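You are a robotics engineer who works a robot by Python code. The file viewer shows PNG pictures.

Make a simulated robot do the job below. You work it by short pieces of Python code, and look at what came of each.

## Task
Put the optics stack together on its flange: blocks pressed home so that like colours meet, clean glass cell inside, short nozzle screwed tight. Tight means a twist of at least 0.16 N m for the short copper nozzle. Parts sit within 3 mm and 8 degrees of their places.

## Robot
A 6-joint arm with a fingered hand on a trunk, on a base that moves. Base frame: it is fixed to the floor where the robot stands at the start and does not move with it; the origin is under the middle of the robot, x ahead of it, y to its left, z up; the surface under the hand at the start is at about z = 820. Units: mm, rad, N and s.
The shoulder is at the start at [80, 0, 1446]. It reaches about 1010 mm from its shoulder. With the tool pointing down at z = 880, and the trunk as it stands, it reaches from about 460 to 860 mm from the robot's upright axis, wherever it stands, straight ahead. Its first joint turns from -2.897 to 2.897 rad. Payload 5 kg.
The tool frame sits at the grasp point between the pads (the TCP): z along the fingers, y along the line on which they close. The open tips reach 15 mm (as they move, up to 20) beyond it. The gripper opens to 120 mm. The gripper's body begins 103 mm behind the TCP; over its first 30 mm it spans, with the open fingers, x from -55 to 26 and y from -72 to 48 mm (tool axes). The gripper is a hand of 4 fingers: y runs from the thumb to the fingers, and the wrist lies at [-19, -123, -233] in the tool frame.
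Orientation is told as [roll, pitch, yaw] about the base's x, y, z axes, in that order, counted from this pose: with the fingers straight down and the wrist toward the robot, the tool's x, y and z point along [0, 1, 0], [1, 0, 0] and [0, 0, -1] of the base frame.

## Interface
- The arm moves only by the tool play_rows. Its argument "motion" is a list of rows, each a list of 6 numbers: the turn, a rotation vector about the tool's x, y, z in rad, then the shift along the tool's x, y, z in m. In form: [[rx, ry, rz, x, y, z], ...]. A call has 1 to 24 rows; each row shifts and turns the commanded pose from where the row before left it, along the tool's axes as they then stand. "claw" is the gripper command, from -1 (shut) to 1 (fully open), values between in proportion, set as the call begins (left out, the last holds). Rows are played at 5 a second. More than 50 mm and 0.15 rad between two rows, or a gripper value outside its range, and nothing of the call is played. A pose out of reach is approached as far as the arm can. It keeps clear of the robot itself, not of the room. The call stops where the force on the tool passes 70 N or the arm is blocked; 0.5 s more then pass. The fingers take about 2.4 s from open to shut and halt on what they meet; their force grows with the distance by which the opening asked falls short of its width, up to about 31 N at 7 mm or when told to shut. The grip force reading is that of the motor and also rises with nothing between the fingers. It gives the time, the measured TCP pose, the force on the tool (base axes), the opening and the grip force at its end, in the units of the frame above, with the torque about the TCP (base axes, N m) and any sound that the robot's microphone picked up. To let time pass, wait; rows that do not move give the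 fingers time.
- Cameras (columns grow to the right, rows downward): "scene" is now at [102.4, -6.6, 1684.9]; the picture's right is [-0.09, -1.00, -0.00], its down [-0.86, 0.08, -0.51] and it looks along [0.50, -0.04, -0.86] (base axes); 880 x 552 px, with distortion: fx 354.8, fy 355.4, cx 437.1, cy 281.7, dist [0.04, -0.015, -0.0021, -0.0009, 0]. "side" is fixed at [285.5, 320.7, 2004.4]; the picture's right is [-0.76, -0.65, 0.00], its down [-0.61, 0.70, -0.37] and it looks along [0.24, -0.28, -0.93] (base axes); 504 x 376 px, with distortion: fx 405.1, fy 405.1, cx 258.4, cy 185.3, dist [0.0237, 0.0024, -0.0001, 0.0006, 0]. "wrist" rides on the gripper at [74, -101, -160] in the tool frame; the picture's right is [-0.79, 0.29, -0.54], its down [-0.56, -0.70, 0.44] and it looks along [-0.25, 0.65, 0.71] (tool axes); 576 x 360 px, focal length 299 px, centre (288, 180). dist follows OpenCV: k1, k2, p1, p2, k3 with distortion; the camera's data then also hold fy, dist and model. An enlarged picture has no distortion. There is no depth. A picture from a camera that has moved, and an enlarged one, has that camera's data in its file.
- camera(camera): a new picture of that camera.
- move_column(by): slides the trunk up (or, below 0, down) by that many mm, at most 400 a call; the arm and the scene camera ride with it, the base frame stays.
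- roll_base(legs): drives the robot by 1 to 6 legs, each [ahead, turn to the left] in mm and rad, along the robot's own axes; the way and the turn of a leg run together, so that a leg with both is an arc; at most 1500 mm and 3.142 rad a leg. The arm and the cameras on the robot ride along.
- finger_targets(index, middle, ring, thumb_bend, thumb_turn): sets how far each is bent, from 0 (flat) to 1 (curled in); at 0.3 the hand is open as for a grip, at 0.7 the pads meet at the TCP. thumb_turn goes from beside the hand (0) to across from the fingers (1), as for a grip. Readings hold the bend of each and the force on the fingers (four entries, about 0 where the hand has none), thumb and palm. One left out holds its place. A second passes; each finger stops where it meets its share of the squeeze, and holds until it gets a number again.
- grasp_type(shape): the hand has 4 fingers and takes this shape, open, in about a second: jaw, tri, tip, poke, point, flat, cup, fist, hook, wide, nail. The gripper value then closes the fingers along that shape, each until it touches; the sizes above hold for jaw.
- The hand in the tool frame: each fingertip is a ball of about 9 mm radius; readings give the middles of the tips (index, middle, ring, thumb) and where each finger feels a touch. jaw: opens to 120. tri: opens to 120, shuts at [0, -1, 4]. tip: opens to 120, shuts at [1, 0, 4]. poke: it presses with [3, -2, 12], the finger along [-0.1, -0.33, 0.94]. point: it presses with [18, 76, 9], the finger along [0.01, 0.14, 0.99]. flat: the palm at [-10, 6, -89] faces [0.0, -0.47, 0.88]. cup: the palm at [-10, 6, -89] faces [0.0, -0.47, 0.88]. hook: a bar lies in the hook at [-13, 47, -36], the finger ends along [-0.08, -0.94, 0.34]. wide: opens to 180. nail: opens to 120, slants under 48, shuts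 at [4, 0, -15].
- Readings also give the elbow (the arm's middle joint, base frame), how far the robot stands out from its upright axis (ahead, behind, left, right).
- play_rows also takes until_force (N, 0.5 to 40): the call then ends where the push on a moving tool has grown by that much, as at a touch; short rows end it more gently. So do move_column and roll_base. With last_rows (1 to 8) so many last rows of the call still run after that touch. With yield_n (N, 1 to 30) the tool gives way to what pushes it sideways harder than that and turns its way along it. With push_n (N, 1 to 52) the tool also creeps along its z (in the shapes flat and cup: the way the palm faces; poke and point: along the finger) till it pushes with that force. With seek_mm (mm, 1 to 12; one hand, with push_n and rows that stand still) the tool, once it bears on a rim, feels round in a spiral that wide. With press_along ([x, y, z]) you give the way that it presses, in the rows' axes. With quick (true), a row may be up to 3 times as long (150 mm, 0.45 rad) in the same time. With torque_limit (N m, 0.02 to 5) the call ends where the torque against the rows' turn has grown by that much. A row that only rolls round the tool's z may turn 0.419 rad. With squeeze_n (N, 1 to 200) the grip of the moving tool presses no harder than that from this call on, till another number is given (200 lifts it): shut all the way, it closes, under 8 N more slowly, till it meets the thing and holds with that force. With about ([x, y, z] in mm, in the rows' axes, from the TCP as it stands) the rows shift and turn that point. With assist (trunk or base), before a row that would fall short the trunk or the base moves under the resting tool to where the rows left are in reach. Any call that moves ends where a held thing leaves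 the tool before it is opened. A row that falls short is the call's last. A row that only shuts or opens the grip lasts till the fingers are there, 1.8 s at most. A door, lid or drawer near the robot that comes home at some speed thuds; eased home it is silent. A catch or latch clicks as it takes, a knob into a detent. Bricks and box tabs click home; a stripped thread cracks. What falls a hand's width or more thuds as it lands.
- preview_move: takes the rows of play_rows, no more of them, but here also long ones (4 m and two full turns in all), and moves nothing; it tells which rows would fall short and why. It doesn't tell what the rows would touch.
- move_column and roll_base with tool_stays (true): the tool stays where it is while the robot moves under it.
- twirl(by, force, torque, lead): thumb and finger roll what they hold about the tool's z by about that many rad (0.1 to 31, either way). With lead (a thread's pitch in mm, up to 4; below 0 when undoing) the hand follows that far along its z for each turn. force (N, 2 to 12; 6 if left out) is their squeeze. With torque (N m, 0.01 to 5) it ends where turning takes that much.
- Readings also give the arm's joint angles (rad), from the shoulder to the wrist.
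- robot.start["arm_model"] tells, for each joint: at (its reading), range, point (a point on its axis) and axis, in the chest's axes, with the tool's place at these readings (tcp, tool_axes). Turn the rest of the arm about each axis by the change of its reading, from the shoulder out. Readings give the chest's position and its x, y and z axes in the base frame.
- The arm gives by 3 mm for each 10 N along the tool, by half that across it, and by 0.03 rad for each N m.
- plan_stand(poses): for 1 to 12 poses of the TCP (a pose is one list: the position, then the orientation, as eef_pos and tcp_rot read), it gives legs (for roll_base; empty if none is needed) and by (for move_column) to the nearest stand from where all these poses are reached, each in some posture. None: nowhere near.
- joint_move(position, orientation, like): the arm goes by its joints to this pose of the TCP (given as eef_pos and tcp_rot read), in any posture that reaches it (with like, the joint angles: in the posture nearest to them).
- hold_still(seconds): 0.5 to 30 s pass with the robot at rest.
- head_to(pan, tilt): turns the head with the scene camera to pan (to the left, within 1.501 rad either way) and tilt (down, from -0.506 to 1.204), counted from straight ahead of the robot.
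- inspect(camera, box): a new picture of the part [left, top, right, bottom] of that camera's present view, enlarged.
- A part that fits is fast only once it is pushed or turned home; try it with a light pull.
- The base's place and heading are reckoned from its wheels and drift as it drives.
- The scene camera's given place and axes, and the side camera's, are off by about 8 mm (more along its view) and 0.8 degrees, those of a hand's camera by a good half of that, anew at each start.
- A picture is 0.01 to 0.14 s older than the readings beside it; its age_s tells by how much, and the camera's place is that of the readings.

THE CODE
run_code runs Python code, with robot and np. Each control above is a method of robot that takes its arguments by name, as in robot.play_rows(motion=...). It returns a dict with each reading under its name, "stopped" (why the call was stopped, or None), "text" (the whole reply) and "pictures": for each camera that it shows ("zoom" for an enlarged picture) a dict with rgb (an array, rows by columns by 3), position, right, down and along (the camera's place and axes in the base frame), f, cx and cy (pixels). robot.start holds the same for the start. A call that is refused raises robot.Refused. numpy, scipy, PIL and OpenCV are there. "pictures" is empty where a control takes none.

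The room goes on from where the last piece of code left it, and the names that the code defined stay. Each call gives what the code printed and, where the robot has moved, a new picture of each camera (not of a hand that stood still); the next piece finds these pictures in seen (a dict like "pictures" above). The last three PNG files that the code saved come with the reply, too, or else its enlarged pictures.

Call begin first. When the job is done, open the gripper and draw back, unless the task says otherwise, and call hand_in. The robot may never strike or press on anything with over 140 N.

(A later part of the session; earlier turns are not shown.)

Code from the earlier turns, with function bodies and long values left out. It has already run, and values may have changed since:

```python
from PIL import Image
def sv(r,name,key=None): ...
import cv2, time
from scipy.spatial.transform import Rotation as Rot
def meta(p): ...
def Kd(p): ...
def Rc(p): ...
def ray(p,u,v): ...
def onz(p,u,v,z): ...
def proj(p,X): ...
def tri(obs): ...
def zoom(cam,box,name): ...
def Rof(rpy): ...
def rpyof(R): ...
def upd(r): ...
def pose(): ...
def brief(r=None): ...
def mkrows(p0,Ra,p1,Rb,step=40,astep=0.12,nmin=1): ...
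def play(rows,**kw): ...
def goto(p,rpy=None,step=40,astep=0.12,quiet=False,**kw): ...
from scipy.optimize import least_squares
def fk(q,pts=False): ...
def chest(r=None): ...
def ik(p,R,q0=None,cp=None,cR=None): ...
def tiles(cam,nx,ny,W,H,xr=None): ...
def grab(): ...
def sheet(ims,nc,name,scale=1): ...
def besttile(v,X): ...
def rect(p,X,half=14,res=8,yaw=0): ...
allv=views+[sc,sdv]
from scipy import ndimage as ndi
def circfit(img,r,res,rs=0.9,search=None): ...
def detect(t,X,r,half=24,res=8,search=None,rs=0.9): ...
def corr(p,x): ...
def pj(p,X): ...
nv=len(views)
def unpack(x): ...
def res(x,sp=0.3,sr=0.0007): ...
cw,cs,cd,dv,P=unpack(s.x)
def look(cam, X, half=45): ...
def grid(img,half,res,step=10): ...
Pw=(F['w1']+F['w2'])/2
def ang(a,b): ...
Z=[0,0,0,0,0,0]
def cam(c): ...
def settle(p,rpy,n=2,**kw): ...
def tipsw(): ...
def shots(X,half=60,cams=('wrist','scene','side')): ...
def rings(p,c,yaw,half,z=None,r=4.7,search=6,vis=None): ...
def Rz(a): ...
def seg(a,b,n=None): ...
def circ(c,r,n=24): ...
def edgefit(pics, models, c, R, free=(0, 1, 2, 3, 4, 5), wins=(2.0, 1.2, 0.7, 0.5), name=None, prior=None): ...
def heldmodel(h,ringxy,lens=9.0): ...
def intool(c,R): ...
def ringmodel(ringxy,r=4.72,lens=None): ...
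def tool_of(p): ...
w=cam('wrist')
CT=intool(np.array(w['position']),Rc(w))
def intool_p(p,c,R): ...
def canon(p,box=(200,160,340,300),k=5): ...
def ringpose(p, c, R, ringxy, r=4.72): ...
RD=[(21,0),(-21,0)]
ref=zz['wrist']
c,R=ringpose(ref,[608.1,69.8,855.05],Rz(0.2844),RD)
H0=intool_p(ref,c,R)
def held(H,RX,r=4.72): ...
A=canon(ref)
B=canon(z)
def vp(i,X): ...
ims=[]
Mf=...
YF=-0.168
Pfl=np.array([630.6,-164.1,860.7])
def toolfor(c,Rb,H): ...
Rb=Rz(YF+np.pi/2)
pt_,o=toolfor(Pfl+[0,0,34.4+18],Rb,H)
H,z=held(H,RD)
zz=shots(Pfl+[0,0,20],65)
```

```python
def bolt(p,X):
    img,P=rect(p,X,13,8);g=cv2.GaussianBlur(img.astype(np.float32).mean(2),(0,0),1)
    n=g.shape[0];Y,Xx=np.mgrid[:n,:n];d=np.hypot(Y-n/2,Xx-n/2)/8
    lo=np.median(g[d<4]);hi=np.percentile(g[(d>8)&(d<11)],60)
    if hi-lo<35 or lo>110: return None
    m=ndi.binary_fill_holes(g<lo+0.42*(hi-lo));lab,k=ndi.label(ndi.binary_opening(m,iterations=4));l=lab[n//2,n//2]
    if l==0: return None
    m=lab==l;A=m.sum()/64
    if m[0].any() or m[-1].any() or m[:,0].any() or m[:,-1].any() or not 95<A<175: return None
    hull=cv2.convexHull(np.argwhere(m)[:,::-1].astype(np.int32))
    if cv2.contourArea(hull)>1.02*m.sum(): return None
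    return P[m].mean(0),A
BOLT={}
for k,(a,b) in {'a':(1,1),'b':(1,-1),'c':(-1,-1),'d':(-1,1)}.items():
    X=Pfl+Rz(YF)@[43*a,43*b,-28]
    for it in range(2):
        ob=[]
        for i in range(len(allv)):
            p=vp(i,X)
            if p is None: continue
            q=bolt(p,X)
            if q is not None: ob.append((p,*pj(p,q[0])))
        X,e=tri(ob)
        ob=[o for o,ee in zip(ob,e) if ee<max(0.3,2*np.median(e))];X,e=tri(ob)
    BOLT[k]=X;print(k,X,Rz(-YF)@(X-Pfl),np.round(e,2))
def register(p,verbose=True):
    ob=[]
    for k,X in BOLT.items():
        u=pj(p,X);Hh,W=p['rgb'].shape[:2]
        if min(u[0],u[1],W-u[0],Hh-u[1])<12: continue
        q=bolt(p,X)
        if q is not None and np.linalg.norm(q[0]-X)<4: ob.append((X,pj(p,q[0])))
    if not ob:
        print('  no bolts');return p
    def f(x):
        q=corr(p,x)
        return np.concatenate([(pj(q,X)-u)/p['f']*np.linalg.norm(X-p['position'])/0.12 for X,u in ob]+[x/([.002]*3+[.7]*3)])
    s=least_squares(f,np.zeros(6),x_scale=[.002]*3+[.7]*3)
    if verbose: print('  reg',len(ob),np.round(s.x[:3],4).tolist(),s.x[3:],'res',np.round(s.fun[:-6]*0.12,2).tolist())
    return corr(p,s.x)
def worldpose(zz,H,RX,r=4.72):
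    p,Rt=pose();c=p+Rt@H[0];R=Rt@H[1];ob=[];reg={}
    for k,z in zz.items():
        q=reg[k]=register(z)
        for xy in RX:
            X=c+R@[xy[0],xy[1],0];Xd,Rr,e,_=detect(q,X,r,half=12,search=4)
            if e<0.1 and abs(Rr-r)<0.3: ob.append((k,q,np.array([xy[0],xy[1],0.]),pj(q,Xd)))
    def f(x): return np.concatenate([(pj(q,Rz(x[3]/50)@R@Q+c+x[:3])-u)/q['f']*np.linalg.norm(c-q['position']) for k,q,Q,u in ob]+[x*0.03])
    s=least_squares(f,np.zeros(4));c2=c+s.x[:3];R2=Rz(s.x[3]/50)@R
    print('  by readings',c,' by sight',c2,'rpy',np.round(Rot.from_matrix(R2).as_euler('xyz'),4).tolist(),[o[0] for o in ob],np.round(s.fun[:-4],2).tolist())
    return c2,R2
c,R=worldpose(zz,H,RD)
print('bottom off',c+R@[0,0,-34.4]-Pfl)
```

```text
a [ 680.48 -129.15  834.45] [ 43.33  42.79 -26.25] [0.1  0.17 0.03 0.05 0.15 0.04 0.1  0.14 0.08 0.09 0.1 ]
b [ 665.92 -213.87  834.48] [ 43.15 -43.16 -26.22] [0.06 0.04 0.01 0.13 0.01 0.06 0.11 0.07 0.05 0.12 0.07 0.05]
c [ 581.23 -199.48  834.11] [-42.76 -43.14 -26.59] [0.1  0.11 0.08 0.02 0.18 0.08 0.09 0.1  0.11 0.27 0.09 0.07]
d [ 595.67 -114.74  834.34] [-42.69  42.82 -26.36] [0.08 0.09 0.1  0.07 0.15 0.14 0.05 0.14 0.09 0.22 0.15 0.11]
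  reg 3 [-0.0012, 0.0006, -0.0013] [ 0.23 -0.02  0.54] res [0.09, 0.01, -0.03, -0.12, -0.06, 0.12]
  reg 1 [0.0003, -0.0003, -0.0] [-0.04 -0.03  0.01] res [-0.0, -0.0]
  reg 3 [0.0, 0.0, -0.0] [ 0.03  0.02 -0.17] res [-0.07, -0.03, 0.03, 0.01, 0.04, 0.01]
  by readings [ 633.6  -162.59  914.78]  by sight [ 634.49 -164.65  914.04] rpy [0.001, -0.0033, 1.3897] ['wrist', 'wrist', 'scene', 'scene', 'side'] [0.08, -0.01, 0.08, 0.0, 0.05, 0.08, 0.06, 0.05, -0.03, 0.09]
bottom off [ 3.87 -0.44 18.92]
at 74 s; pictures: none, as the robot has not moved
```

```python
Pfl=np.array([630.75,-164.2,860.7]);YF=-0.169;Rb=Rz(YF+np.pi/2)
def nudge(dp,dr=(0,0,0),about=None,step=10,n=1,**kw):
    p,Rt=pose();dR=Rot.from_rotvec(dr).as_matrix();dp=np.array(dp,float)
    if about is not None: dp=dp+(about+dR@(p-about))-p
    return play(mkrows(p,Rt,p+dp,dR@Rt,step,0.1,n),**kw)
def measure(H,RX,r=4.72,cams=('wrist','scene','side')):
    p,Rt=pose();c=p+Rt@H[0]
    zz={k:look(k,(c+Pfl+[0,0,-26])/2,75) for k in cams}
    return worldpose(zz,H,RX,r)+(zz,)
def align(H,RX,h,target,Rb,n=4,tol=0.45,r=4.72,cams=('wrist','scene','side'),tilt=True):
    for i in range(n+1):
        c,R,zz=measure(H,RX,r,cams);b=c+R@[0,0,-h];d=target-b;dr=Rot.from_matrix(Rb@R.T).as_rotvec()
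        print('off',-d,np.round(-dr,4).tolist())
        if (np.linalg.norm(d[:2])<tol and abs(d[2])<1.2 and abs(dr[2])<0.006) or i==n: break
        dr[:2]=[x if abs(x)>0.007 and tilt else 0 for x in dr[:2]]
        nudge(d,dr,about=b,n=2);upd(robot.play_rows(motion=[Z]*2))
    return c,R,zz
c,R,zz=align(H,RD,34.4,Pfl+[0,0,13.5],Rb);brief()
for k,n in zip(zz,'abc'): Image.fromarray(zz[k]['rgb']).save(n+'.png')
```

```text
reg 3 [-0.0013, 0.0008, -0.0013] [ 0.22 -0.03  0.57] res [0.09, -0.0, -0.05, -0.12, -0.04, 0.13]
  reg 2 [0.0004, -0.0002, 0.0007] [-0.09 -0.05 -0.26] res [0.08, 0.04, -0.09, -0.04]
  reg 3 [-0.0, -0.0, -0.0] [ 0.03  0.01 -0.03] res [-0.02, -0.02, -0.01, 0.01, 0.04, 0.01]
  by readings [ 633.6  -162.59  914.78]  by sight [ 634.45 -164.76  914.12] rpy [0.001, -0.0033, 1.3905] ['wrist', 'scene', 'scene', 'side'] [0.08, 0.03, -0.03, 0.09, -0.04, -0.01, 0.05, -0.03]
off [ 3.68 -0.45  5.51] [0.0034, 0.0004, -0.0113]
  reg 3 [-0.0014, 0.0023, -0.0026] [1.07 0.4  1.19] res [0.09, -0.04, -0.03, -0.08, -0.03, 0.15]
  reg 2 [0.0003, -0.0, 0.0008] [-0.09 -0.04 -0.33] res [0.1, 0.05, -0.11, -0.05]
  reg 2 [-0.0, 0.0001, -0.0001] [0.01 0.   0.01] res [-0.01, -0.0, 0.01, 0.0]
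  by readings [ 628.98 -164.42  907.97]  by sight [ 630.32 -164.11  909.26] rpy [-0.001, -0.0023, 1.4063] ['wrist', 'scene', 'scene', 'side'] [0.09, 0.04, -0.07, 0.09, -0.04, 0.02, 0.06, -0.09]
off [-0.39  0.16  0.65] [0.0021, -0.0014, 0.0045]
t 75.6 pos [631.1, -164.2, 897.6] rot [-0.006, 0.002, 1.414] F [-0.6, 0.2, -3.2] T [-0.02, 0.0, 0.0] gap 46.5 grip 30.8 ff [15.0, 14.6, 0.1, 0.0, 29.6, 0.0] stop None
at 76 s; pictures: scene, wrist, side, a.png, b.png, c.png
```

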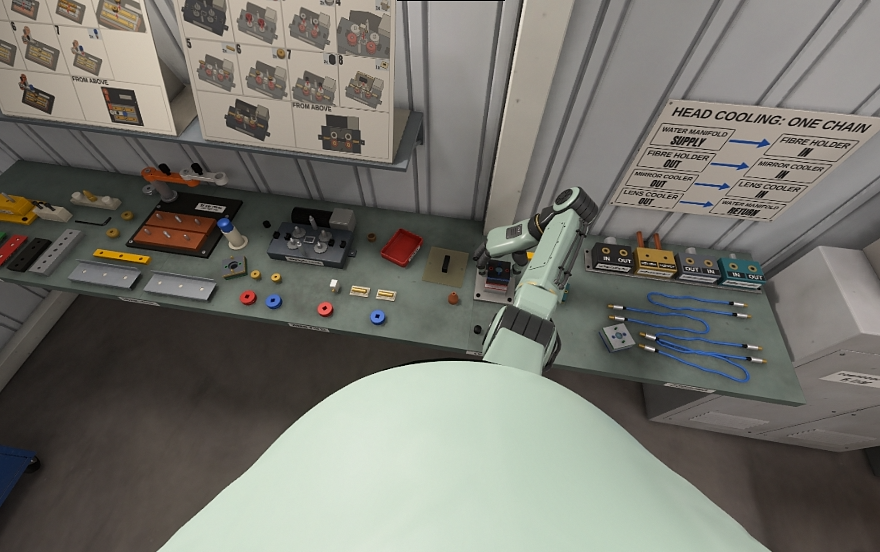

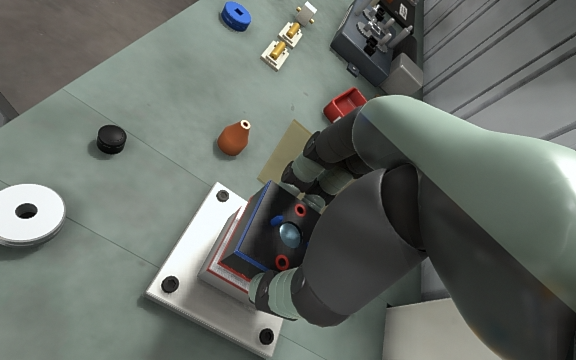

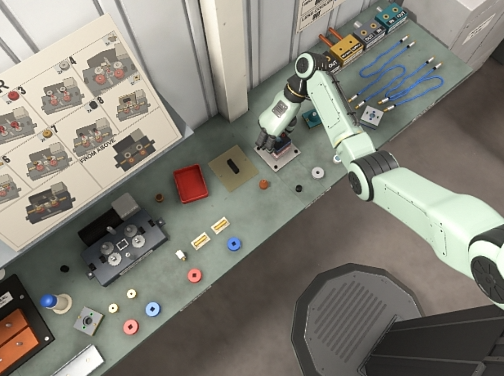

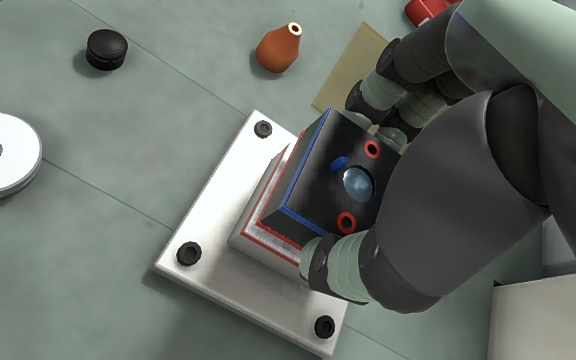

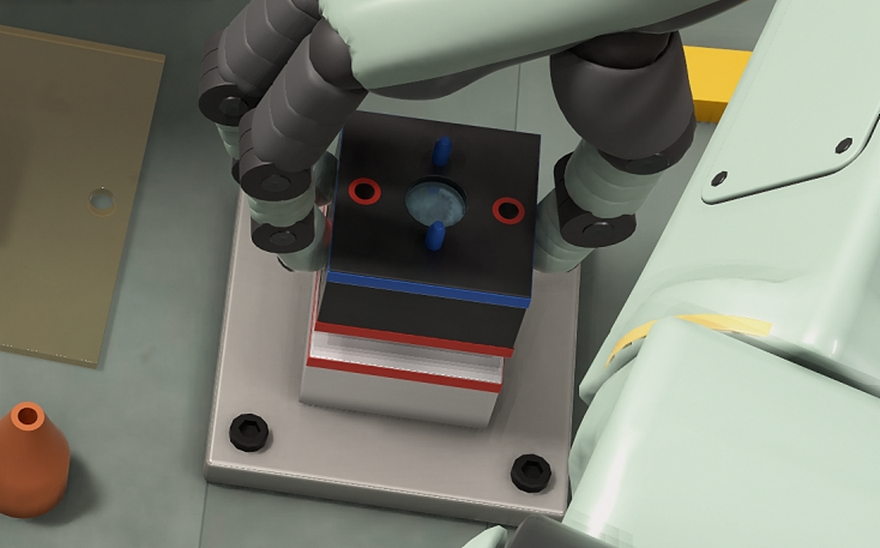

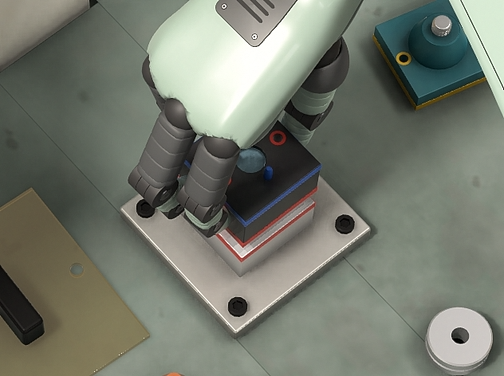

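```python
r=nudge([0.3,-0.1,-16],step=1.0,until_force=8);brief()
print([l for l in r['text'].split('\n') if 'sound' in l or 'heard' in l or 'stop' in l])
H2,z=held(H,RD)
c,R,zz=measure(H2,RD);print('gap',c+R@[0,0,-34.4]-Pfl)
Image.fromarray(zz['scene']['rgb']).save('a.png')
```

```text
t 79.3 pos [632.1, -165.3, 883.7] rot [-0.006, 0.0, 1.412] F [0.0, 0.2, -1.9] T [0.03, 0.01, -0.06] gap 46.1 grip 31.0 ff [14.9, 14.4, 0.1, 0.0, 29.3, 0.0] stop None
[]
  in tool [ 1.59 -0.06 -9.81] change [-0.41  0.51  0.57] [-0.0001, -0.0, -0.0176]
  reg 3 [-0.0012, 0.001, -0.0021] [ 0.58 -0.29  0.72] res [0.12, 0.02, -0.02, -0.16, -0.1, 0.14]
  reg 2 [0.0002, -0.0, 0.0009] [-0.1  -0.04 -0.39] res [0.12, 0.06, -0.13, -0.06]
  reg 2 [-0.0001, 0.0001, -0.0002] [0.02 0.   0.03] res [-0.02, 0.0, 0.02, -0.0]
  by readings [ 630.46 -165.09  893.5 ]  by sight [ 630.84 -163.9   895.02] rpy [-0.001, -0.0043, 1.423] ['wrist', 'wrist', 'scene', 'scene', 'side'] [0.06, -0.06, -0.01, 0.06, 0.04, 0.02, 0.02, -0.02, -0.02, 0.09]
gap [ 0.14  0.44 -0.11]
at 79 s; pictures: scene, wrist, side, a.png
```

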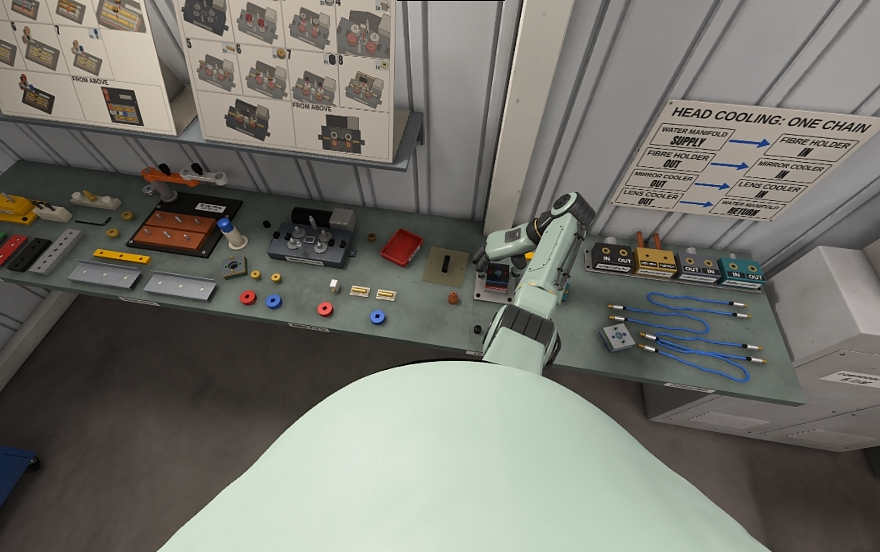

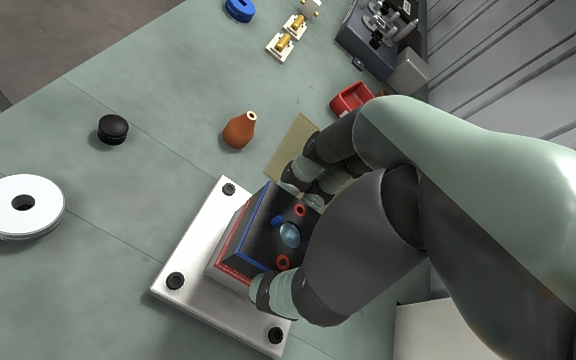

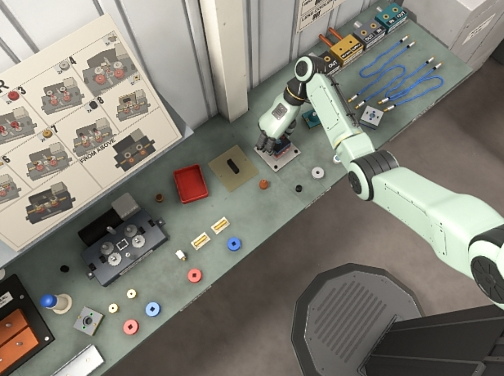

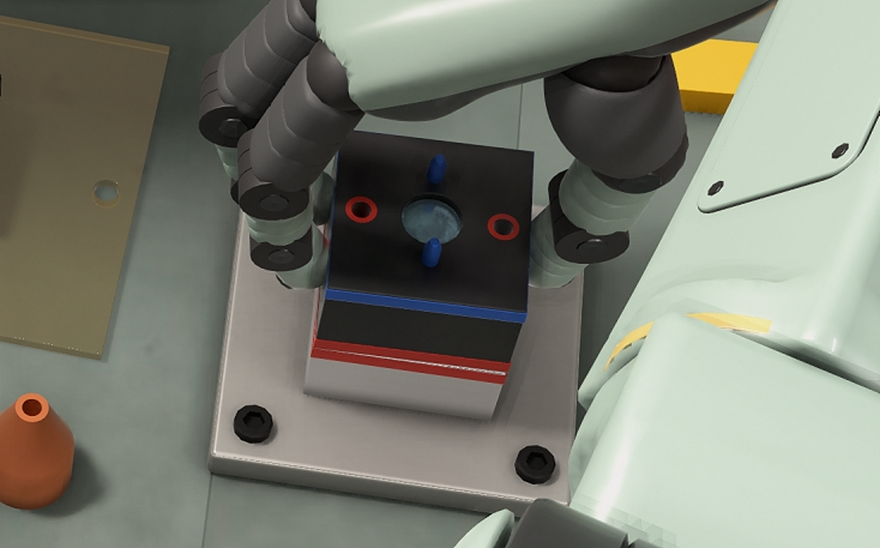

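```python
def snd(r): 
    ex={k:r[k] for k in r if k not in robot.start and k not in('touch',"joints allow a turn about the tool's z of")}
    if ex: print('   ',ex)
    for l in r['text'].split('\n'):
        if ':' not in l or l.split(':')[0] not in r: print('   >',l)
nudge([0,0,0],[0,0,-0.015],about=c,n=2)
for i in range(5):
    r=nudge([0,0,-2],step=0.7,until_force=12);brief();snd(r)
    if r['contact_force'][2]>20 or r['stopped']: break
H2,z=held(H,RD)
c,R,zz=measure(H2,RD);print('gap',c+R@[0,0,-34.4]-Pfl)
Image.fromarray(zz['scene']['rgb']).save('a.png')
```

```text
t 80.6 pos [631.8, -165.2, 883.5] rot [-0.005, 0.0, 1.395] F [0.7, -0.3, 2.5] T [0.03, 0.0, 0.04] gap 46.3 grip 30.9 ff [14.7, 15.2, 0.0, 0.0, 30.3, 0.1] stop None
t 81.4 pos [632.1, -165.5, 883.4] rot [-0.005, 0.0, 1.396] F [-1.7, -2.6, 5.6] T [0.05, 0.0, 0.1] gap 46.2 grip 31.5 ff [14.5, 15.0, 0.0, 0.0, 31.8, 0.2] stop None
    {'heard': 'snap'}
t 82.2 pos [632.2, -165.4, 883.2] rot [-0.009, -0.001, 1.398] F [0.0, -1.6, 10.0] T [0.05, 0.04, 0.18] gap 46.2 grip 31.1 ff [14.6, 15.2, 0.0, 0.0, 32.0, 0.1] stop None
t 83.0 pos [630.9, -163.1, 882.9] rot [-0.009, -0.002, 1.4] F [-1.1, -2.7, 13.1] T [0.02, 0.0, 0.16] gap 46.2 grip 31.3 ff [14.6, 15.6, 0.0, 0.0, 32.2, 0.0] stop None
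t 83.9 pos [631.1, -163.1, 882.7] rot [-0.009, -0.002, 1.404] F [-3.4, 0.3, 18.0] T [-0.03, 0.03, 0.14] gap 46.2 grip 31.3 ff [15.2, 16.3, 0.0, 0.0, 31.8, 0.0] stop None
  in tool [  1.91  -0.19 -10.63] change [-0.09  0.38 -0.25] [-0.0003, 0.0, -0.0269]
  reg 3 [-0.0014, 0.0001, -0.0017] [ 0.12 -0.14  0.4 ] res [0.1, 0.03, -0.01, -0.15, -0.1, 0.12]
  reg 2 [0.0002, 0.0001, 0.0007] [-0.08 -0.03 -0.33] res [0.1, 0.05, -0.11, -0.05]
  reg 2 [-0.0, 0.0, -0.0001] [ 0.02 -0.01  0.05] res [-0.02, 0.01, 0.02, -0.01]
  by readings [ 629.09 -162.97  893.32]  by sight [ 630.73 -164.26  895.1 ] rpy [-0.004, -0.0064, 1.4219] ['wrist', 'wrist', 'scene', 'scene', 'side'] [0.08, -0.07, -0.03, 0.07, -0.0, 0.03, -0.02, 0.04, -0.01, -0.02]
gap [ 0.14  0.14 -0.02]
at 84 s; pictures: scene, wrist, side, a.png
```

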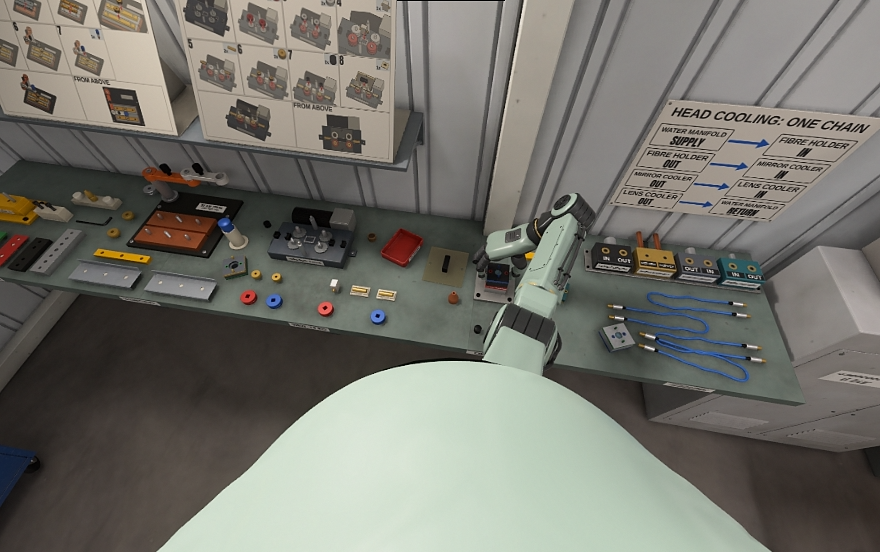

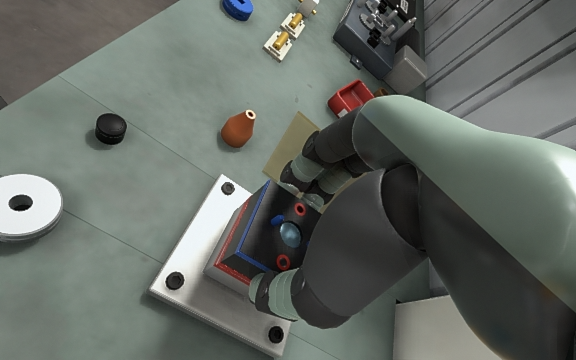

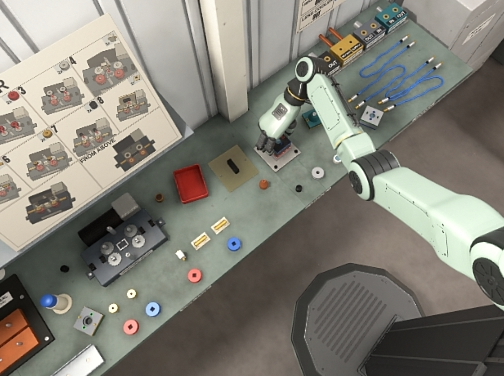

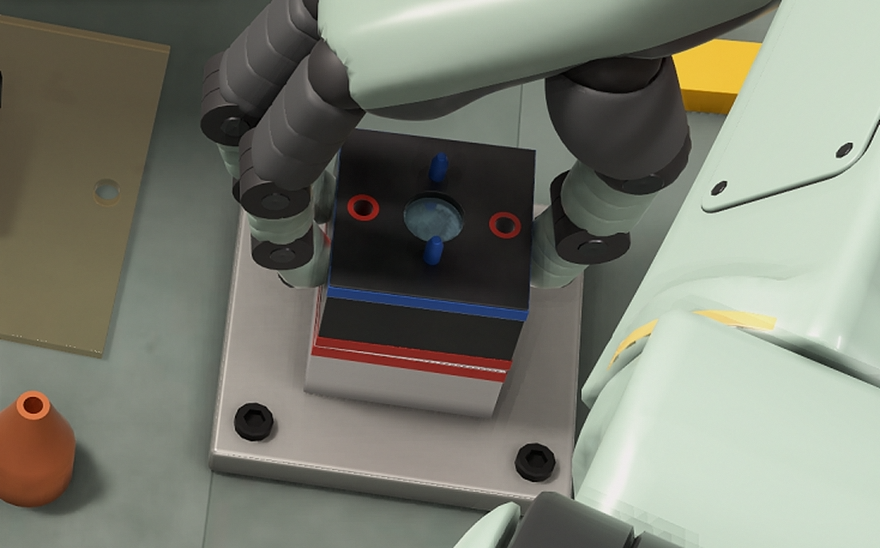

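```python
def fz(): 
    r=upd(robot.play_rows(motion=[Z]*3));snd(r);return np.array(r['mean force'])
def pulltest(lim=-7.0,n=14):
    for i in range(n):
        f=fz()
        if f[2]<lim: break
        r=nudge([0,0,float(np.clip((f[2]-lim)*0.25,1,4))],step=1.5);snd(r)
    print('pull',f);brief()
def press(lim=20,n=10):
    for i in range(n):
        f=fz()
        if f[2]>lim: break
        r=nudge([0,0,-float(np.clip((lim-f[2])*0.3,1,4))],step=1.0);snd(r)
    print('press',f);brief()
pulltest(-6.5)
H2,z=held(H,RD);c,R,zz=measure(H2,RD);print('gap',c+R@[0,0,-34.4]-Pfl)
```

```text
{'mean force': [-2.86, 1.01, 17.63]}
    {'mean force': [-1.92, 0.39, 11.53]}
    {'mean force': [-0.61, 0.5, 5.98]}
    {'mean force': [0.21, 0.19, 0.34]}
    {'mean force': [-0.27, -0.01, -4.12]}
    {'mean force': [-0.68, 0.17, -7.73]}
pull [-0.68  0.17 -7.73]
t 91.3 pos [630.8, -164.4, 884.2] rot [-0.002, 0.0, 1.401] F [0.7, 0.7, -7.5] T [-0.01, -0.01, 0.18] gap 46.2 grip 30.7 ff [13.9, 14.6, 0.1, 0.0, 28.3, 0.0] stop None
  in tool [ 2.17 -0.52 -9.72] change [0.18 0.05 0.66] [-0.0002, -0.0, -0.027]
  reg 3 [-0.0017, 0.0011, -0.0019] [ 0.72 -0.06  0.35] res [0.11, 0.06, 0.01, -0.16, -0.11, 0.11]
  reg 2 [0.0001, -0.0001, 0.0008] [-0.09 -0.02 -0.29] res [0.09, 0.05, -0.1, -0.05]
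  reg 2 [-0.0001, 0.0001, -0.0001] [0.02 0.   0.02] res [-0.01, 0.0, 0.01, -0.0]
  by readings [ 628.55 -164.54  893.92]  by sight [ 630.71 -164.28  895.05] rpy [0.003, -0.0044, 1.4219] ['wrist', 'scene', 'scene', 'side'] [0.07, -0.01, 0.02, 0.06, -0.01, 0.03, -0.01, -0.02]
gap [-0.12  0.09 -0.07]
at 91 s; pictures: scene, wrist, side, 301_zoom.png, 303_zoom.png, 305_zoom.png
```

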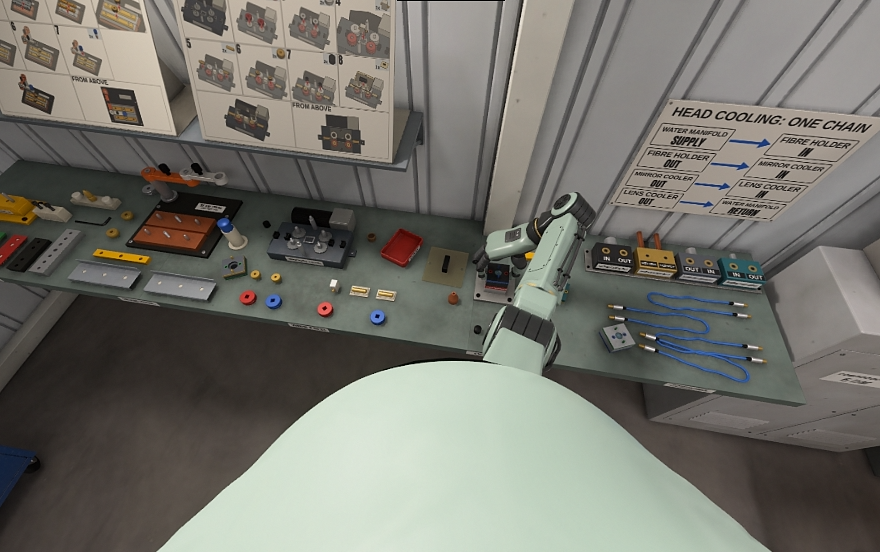

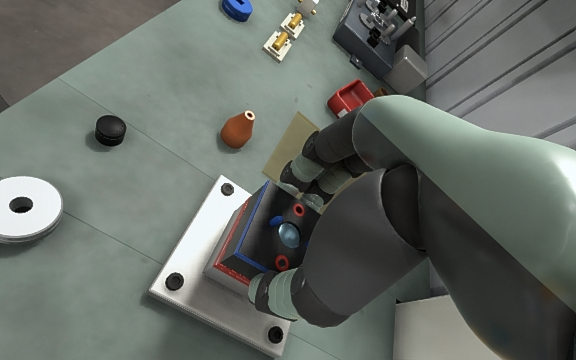

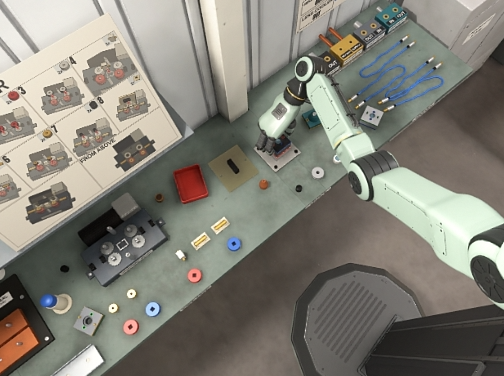

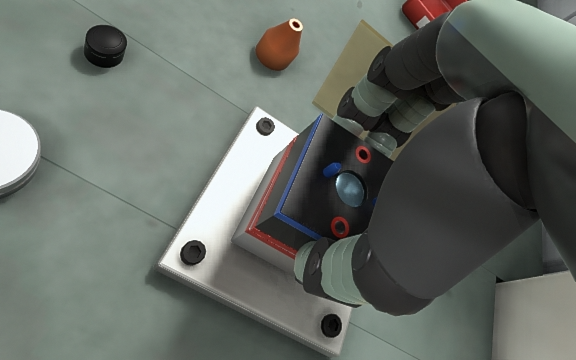

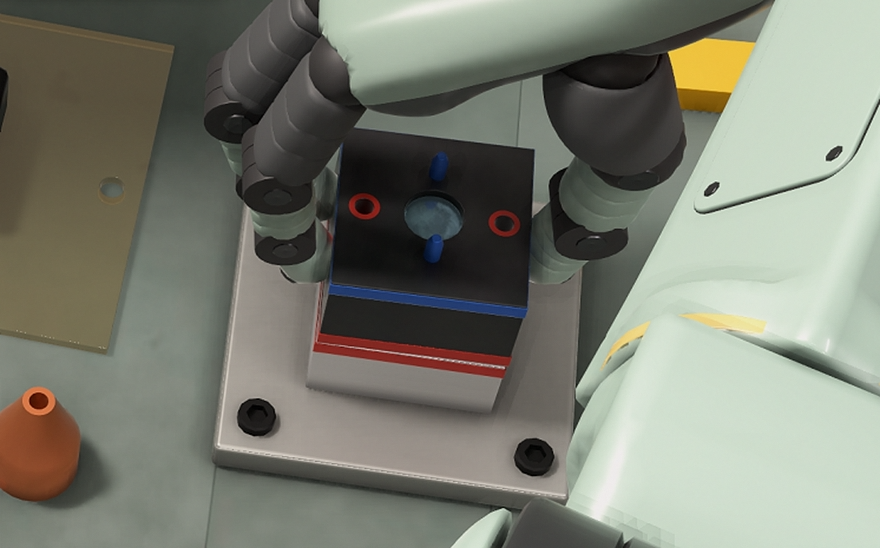

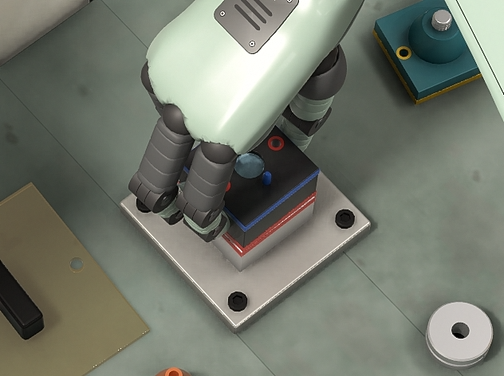

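```python
def snd(r): 
    if 'heard' in r: print('    HEARD',r['heard'])
    for l in r['text'].split('\n'):
        if ':' not in l or l.split(':')[0] not in r: print('   >',l)
press(3)
r=upd(robot.play_rows(motion=[Z]*5,claw=0.35));brief();snd(r)
r=nudge([0,0,25],step=8);r=nudge([0,0,50],step=20);brief()
goto([540,-120,990],[0,0,0.2]);
zs=look('side',Pw,100);zc=look('scene',Pw,100)
for p in (zs,zc): Pw_,yw_=rings(p,Pw,1.807,15,r=4.6)
sheet([grid(rect(p,[Pw[0],Pw[1],826],90,3.5,1.807-np.pi/2)[0],90,3.5) for p in (zs,zc)],2,'a.png')
```

```text
press [0.2  0.46 4.58]
t 96.1 pos [630.7, -164.3, 883.7] rot [-0.006, 0.002, 1.399] F [0.6, 0.1, 5.1] T [-0.01, 0.01, 0.17] gap 46.2 grip 30.9 ff [14.5, 15.0, 0.1, 0.1, 29.5, 0.0] stop None
t 99.3 pos [630.8, -164.4, 883.8] rot [-0.006, 0.0, 1.401] F [0.6, -1.0, 0.5] T [0.03, 0.01, 0.0] gap 82.0 grip 0.1 ff [0.0, 0.0, 0.0, 0.0, 0.0, 0.0] stop None
t 101.5 pos [631.2, -164.4, 956.8] rot [-0.006, 0.002, 1.399] F [0.8, 0.0, 0.1] T [-0.02, 0.02, 0.03] gap 82.0 grip 0.0 ff [0.0, 0.0, 0.0, 0.0, 0.0, 0.0] stop None
t 103.9 pos [539.5, -117.6, 990.1] rot [0.004, 0.004, 0.193] F [0.1, 0.4, -0.6] T [-0.02, -0.03, 0.01] gap 82.1 grip 0.0 ff [0.0, 0.1, 0.1, 0.0, 0.0, 0.1] stop None
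  c [ 469.16 -455.57  848.41] yaw 1.7508 sep 35.73 R,e [(4.68, 0.47), (4.58, 0.1)]
  c [ 468.71 -458.64  848.41] yaw 1.8066 sep 29.97 R,e [(4.62, 0.02), (4.64, 0.02)]
at 104 s; pictures: scene, wrist, side, a.png
```

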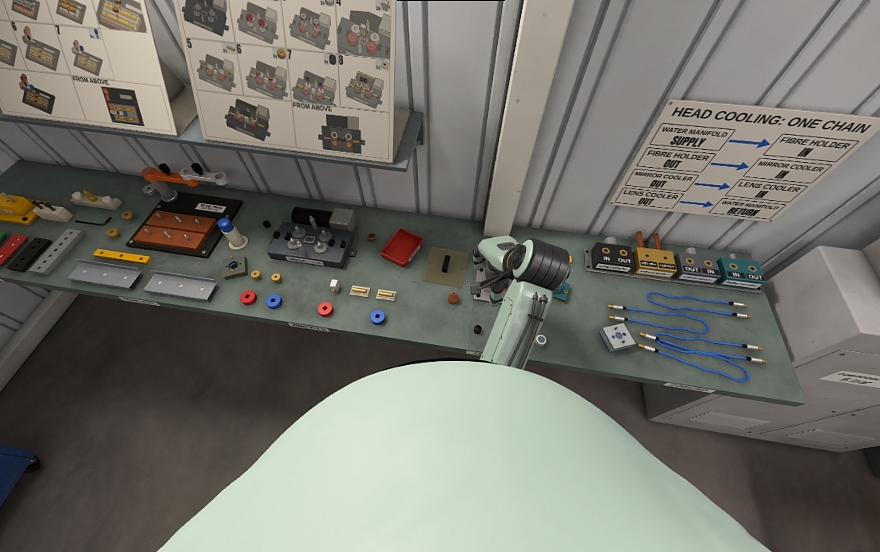

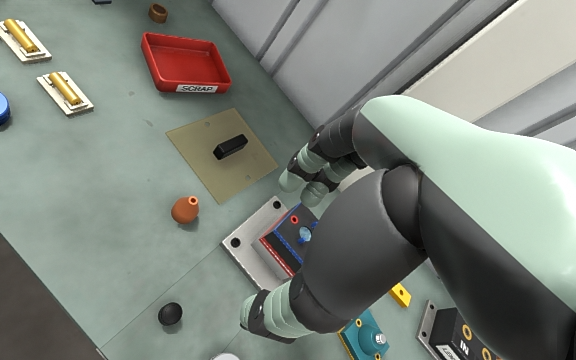

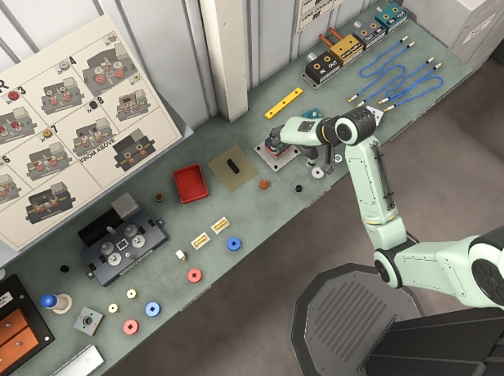

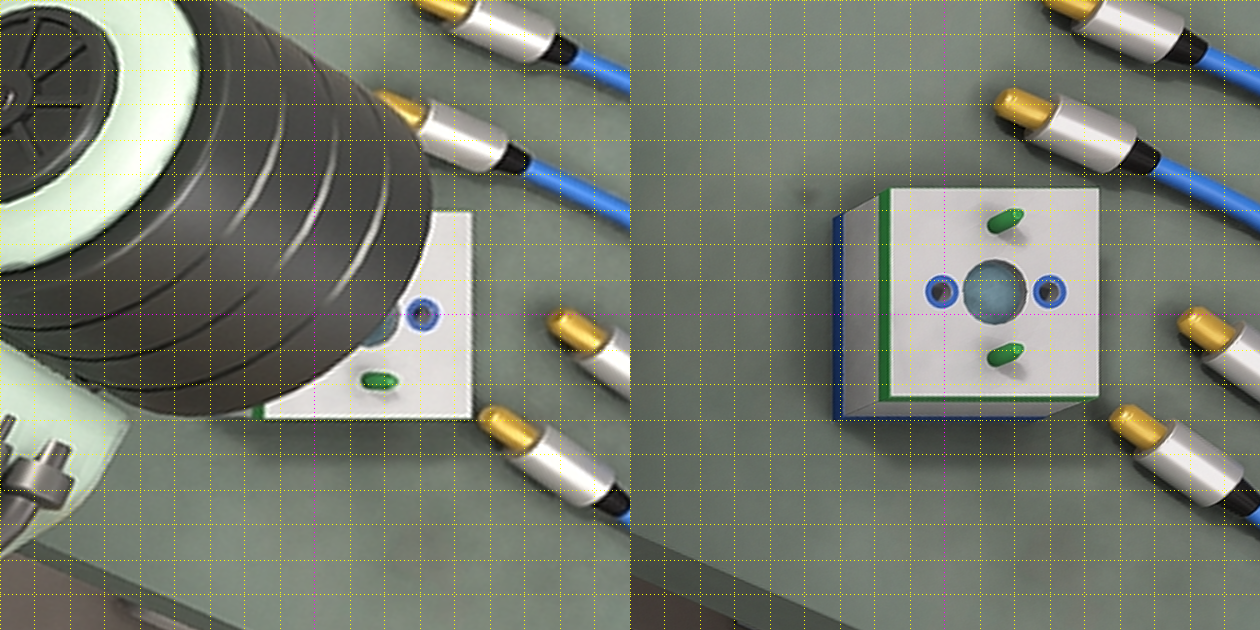

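```python
yw=1.8066-np.pi/2;Pw=np.array([468.7,-458.6,848.4])
r=upd(robot.play_rows(motion=[Z]*3,claw=0.2));brief()
goto([Pw[0]-0.5,Pw[1]+2,990],[0,0,yw],step=30)
settle(np.array([Pw[0]-0.5,Pw[1]+2,890]),[0,0,yw],n=3,step=20)
zz=shots(Pw,50)
for c in zz: rings(zz[c],Pw,1.807,15,r=4.6)
print(tipsw())
```

```text
t 105.0 pos [539.8, -117.9, 990.0] rot [0.004, 0.005, 0.195] F [0.0, 0.3, 0.7] T [-0.02, -0.01, -0.01] gap 71.8 grip 0.0 ff [0.1, 0.0, 0.1, 0.0, 0.1, 0.0] stop None
t 108.0 pos [469.5, -459.4, 990.2] rot [-0.007, -0.001, 0.24] F [-0.8, 1.0, 0.1] T [0.03, 0.01, 0.07] gap 71.8 grip 0.1 ff [0.0, 0.0, 0.0, 0.0, 0.0, 0.0] stop None
t 110.5 pos [468.0, -455.5, 891.4] rot [0.001, 0.002, 0.233] F [0.3, -0.8, -1.1] T [-0.04, 0.03, 0.0] gap 71.8 grip 0.1 ff [0.0, 0.0, 0.1, 0.0, 0.1, 0.1] stop None
  c [ 469.25 -459.89  848.4 ] yaw 1.8051 sep 30.24 R,e [(4.63, 0.03), (4.63, 0.03)]
  c [ 468.58 -458.68  848.4 ] yaw 1.8062 sep 29.98 R,e [(4.65, 0.01), (4.65, 0.01)]
  c [ 468.47 -458.54  848.4 ] yaw 1.8065 sep 30.00 R,e [(4.63, 0.02), (4.62, 0.02)]
[[ 507.97 -434.7   886.82]
 [ 514.51 -455.35  886.4 ]
 [ 468.69 -489.01  956.08]
 [ 423.76 -466.61  886.39]]
at 111 s; pictures: scene, wrist, side, a.png, b.png, c.png
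```

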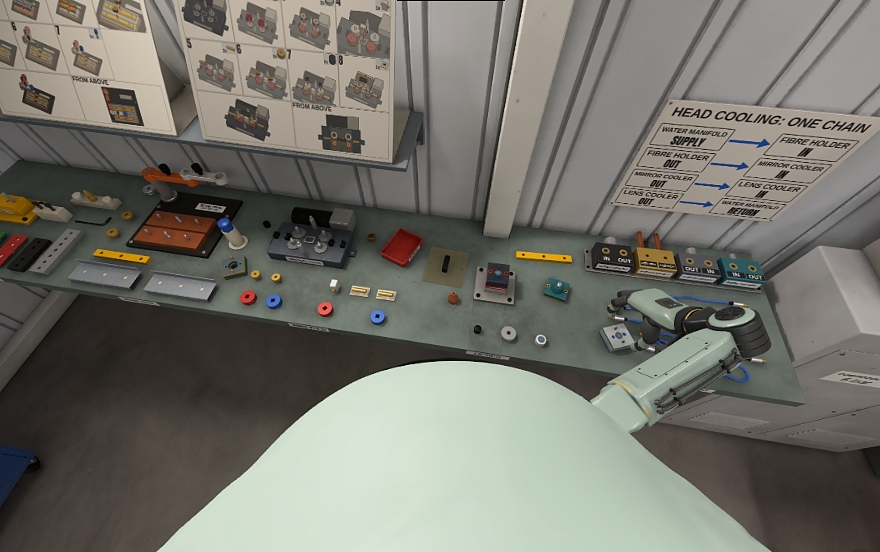

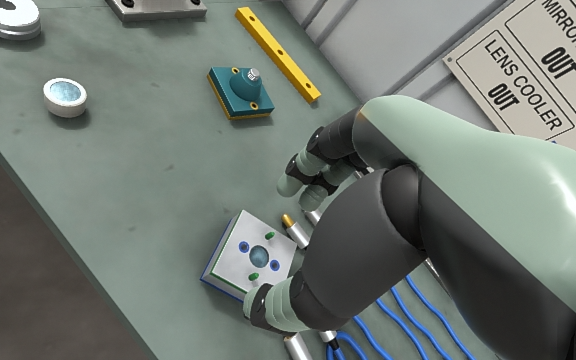

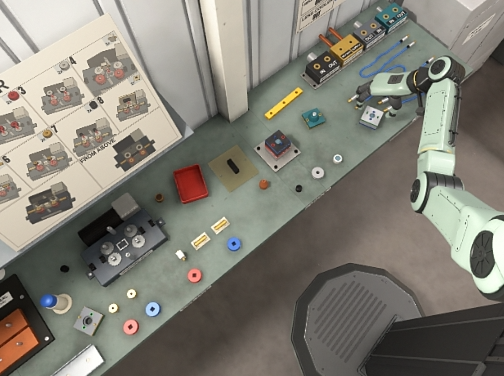

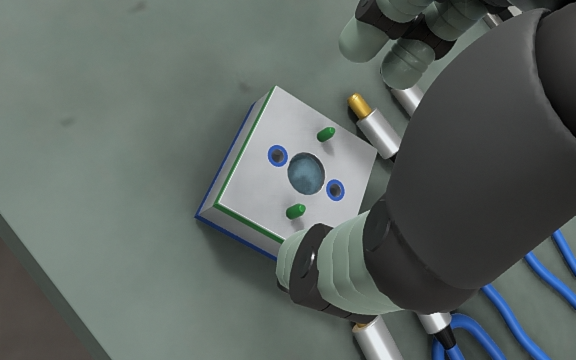

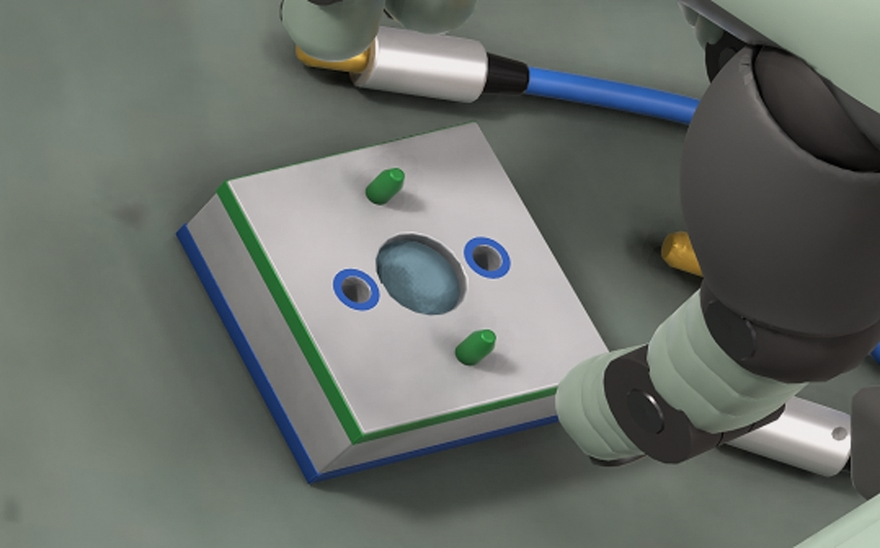

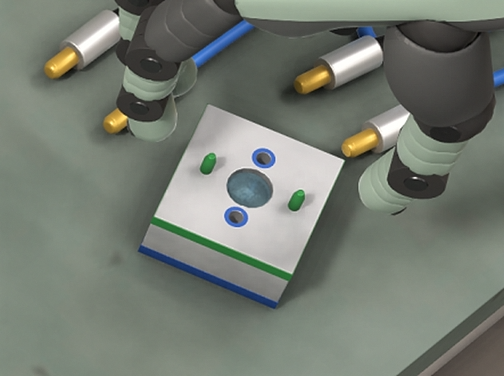

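```python
r=nudge([1.3,-3,-20],step=10)
r=nudge([0,0,840.8-pose()[0][2]],step=6,until_force=4);brief()
zw=look('wrist',Pw,45);Image.fromarray(zw['rgb']).save('a.png')
c_,y_=rings(zw,Pw,1.807,15,r=4.6)
def feats(p,c,R,FT,vis=None):
    ob=[]
    for x,y,z_,r_ in FT:
        Q=np.array([x,y,z_],float);X=c+R@Q
        if (X-p['position'])@p['along']<20: continue
        Xd,Rr,e,vi=detect(p,X,r_,half=r_+8,search=4)
        if vis is not None: vis.append(vi)
        if e<0.11 and abs(Rr-r_)<0.3: ob.append((Q,pj(p,Xd)))
    return ob
if not r['stopped']:
    r=upd(robot.play_rows(motion=[Z]*3,claw=0.03))
    r=upd(robot.play_rows(motion=[Z]*6,claw=-1));brief();print(r['fingertips'],r.get('touch'))
    ref=look('wrist',Pw+[0,0,-10],45);Image.fromarray(ref['rgb']).save('b.png')
    vis=[];FW=[(0,15,0,4.62),(0,-15,0,4.62),(0,0,-0.3,8.9)]
    print(feats(ref,Pw,Rz(yw),FW,vis));sheet(vis,3,'c.png')
```

```text
t 113.2 pos [467.1, -458.5, 840.5] rot [0.001, 0.002, 0.233] F [-0.3, 0.2, 0.2] T [-0.02, 0.02, -0.01] gap 71.8 grip 0.0 ff [0.0, 0.0, 0.0, 0.1, 0.0, 0.0] stop None
  c [ 469.51 -459.49  848.4 ] yaw 1.8082 sep 30.32 R,e [(4.62, 0.03), (4.71, 0.33)]
t 116.1 pos [467.0, -458.4, 840.3] rot [0.001, 0.003, 0.233] F [0.2, 0.4, 0.0] T [0.03, 0.0, -0.03] gap 47.6 grip 30.9 ff [16.1, 15.2, 0.0, 0.0, 31.5, 0.0] stop None
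[[10.2, 34.7, 5.3], [-12.5, 34.5, 6.0], [-33.1, -7.3, -75.9], [0.0, -35.5, 4.2]] [[10.2, 28.8, 4.7], [-12.3, 29.0, 5.4], None, [-0.7, -29.0, 3.8]]
[(array([ 0., 15.,  0.]), array([287.51, 142.52])), (array([ 0. ,  0. , -0.3]), array([319.68, 163.88]))]
at 116 s; pictures: scene, wrist, side, a.png, b.png, c.png
```

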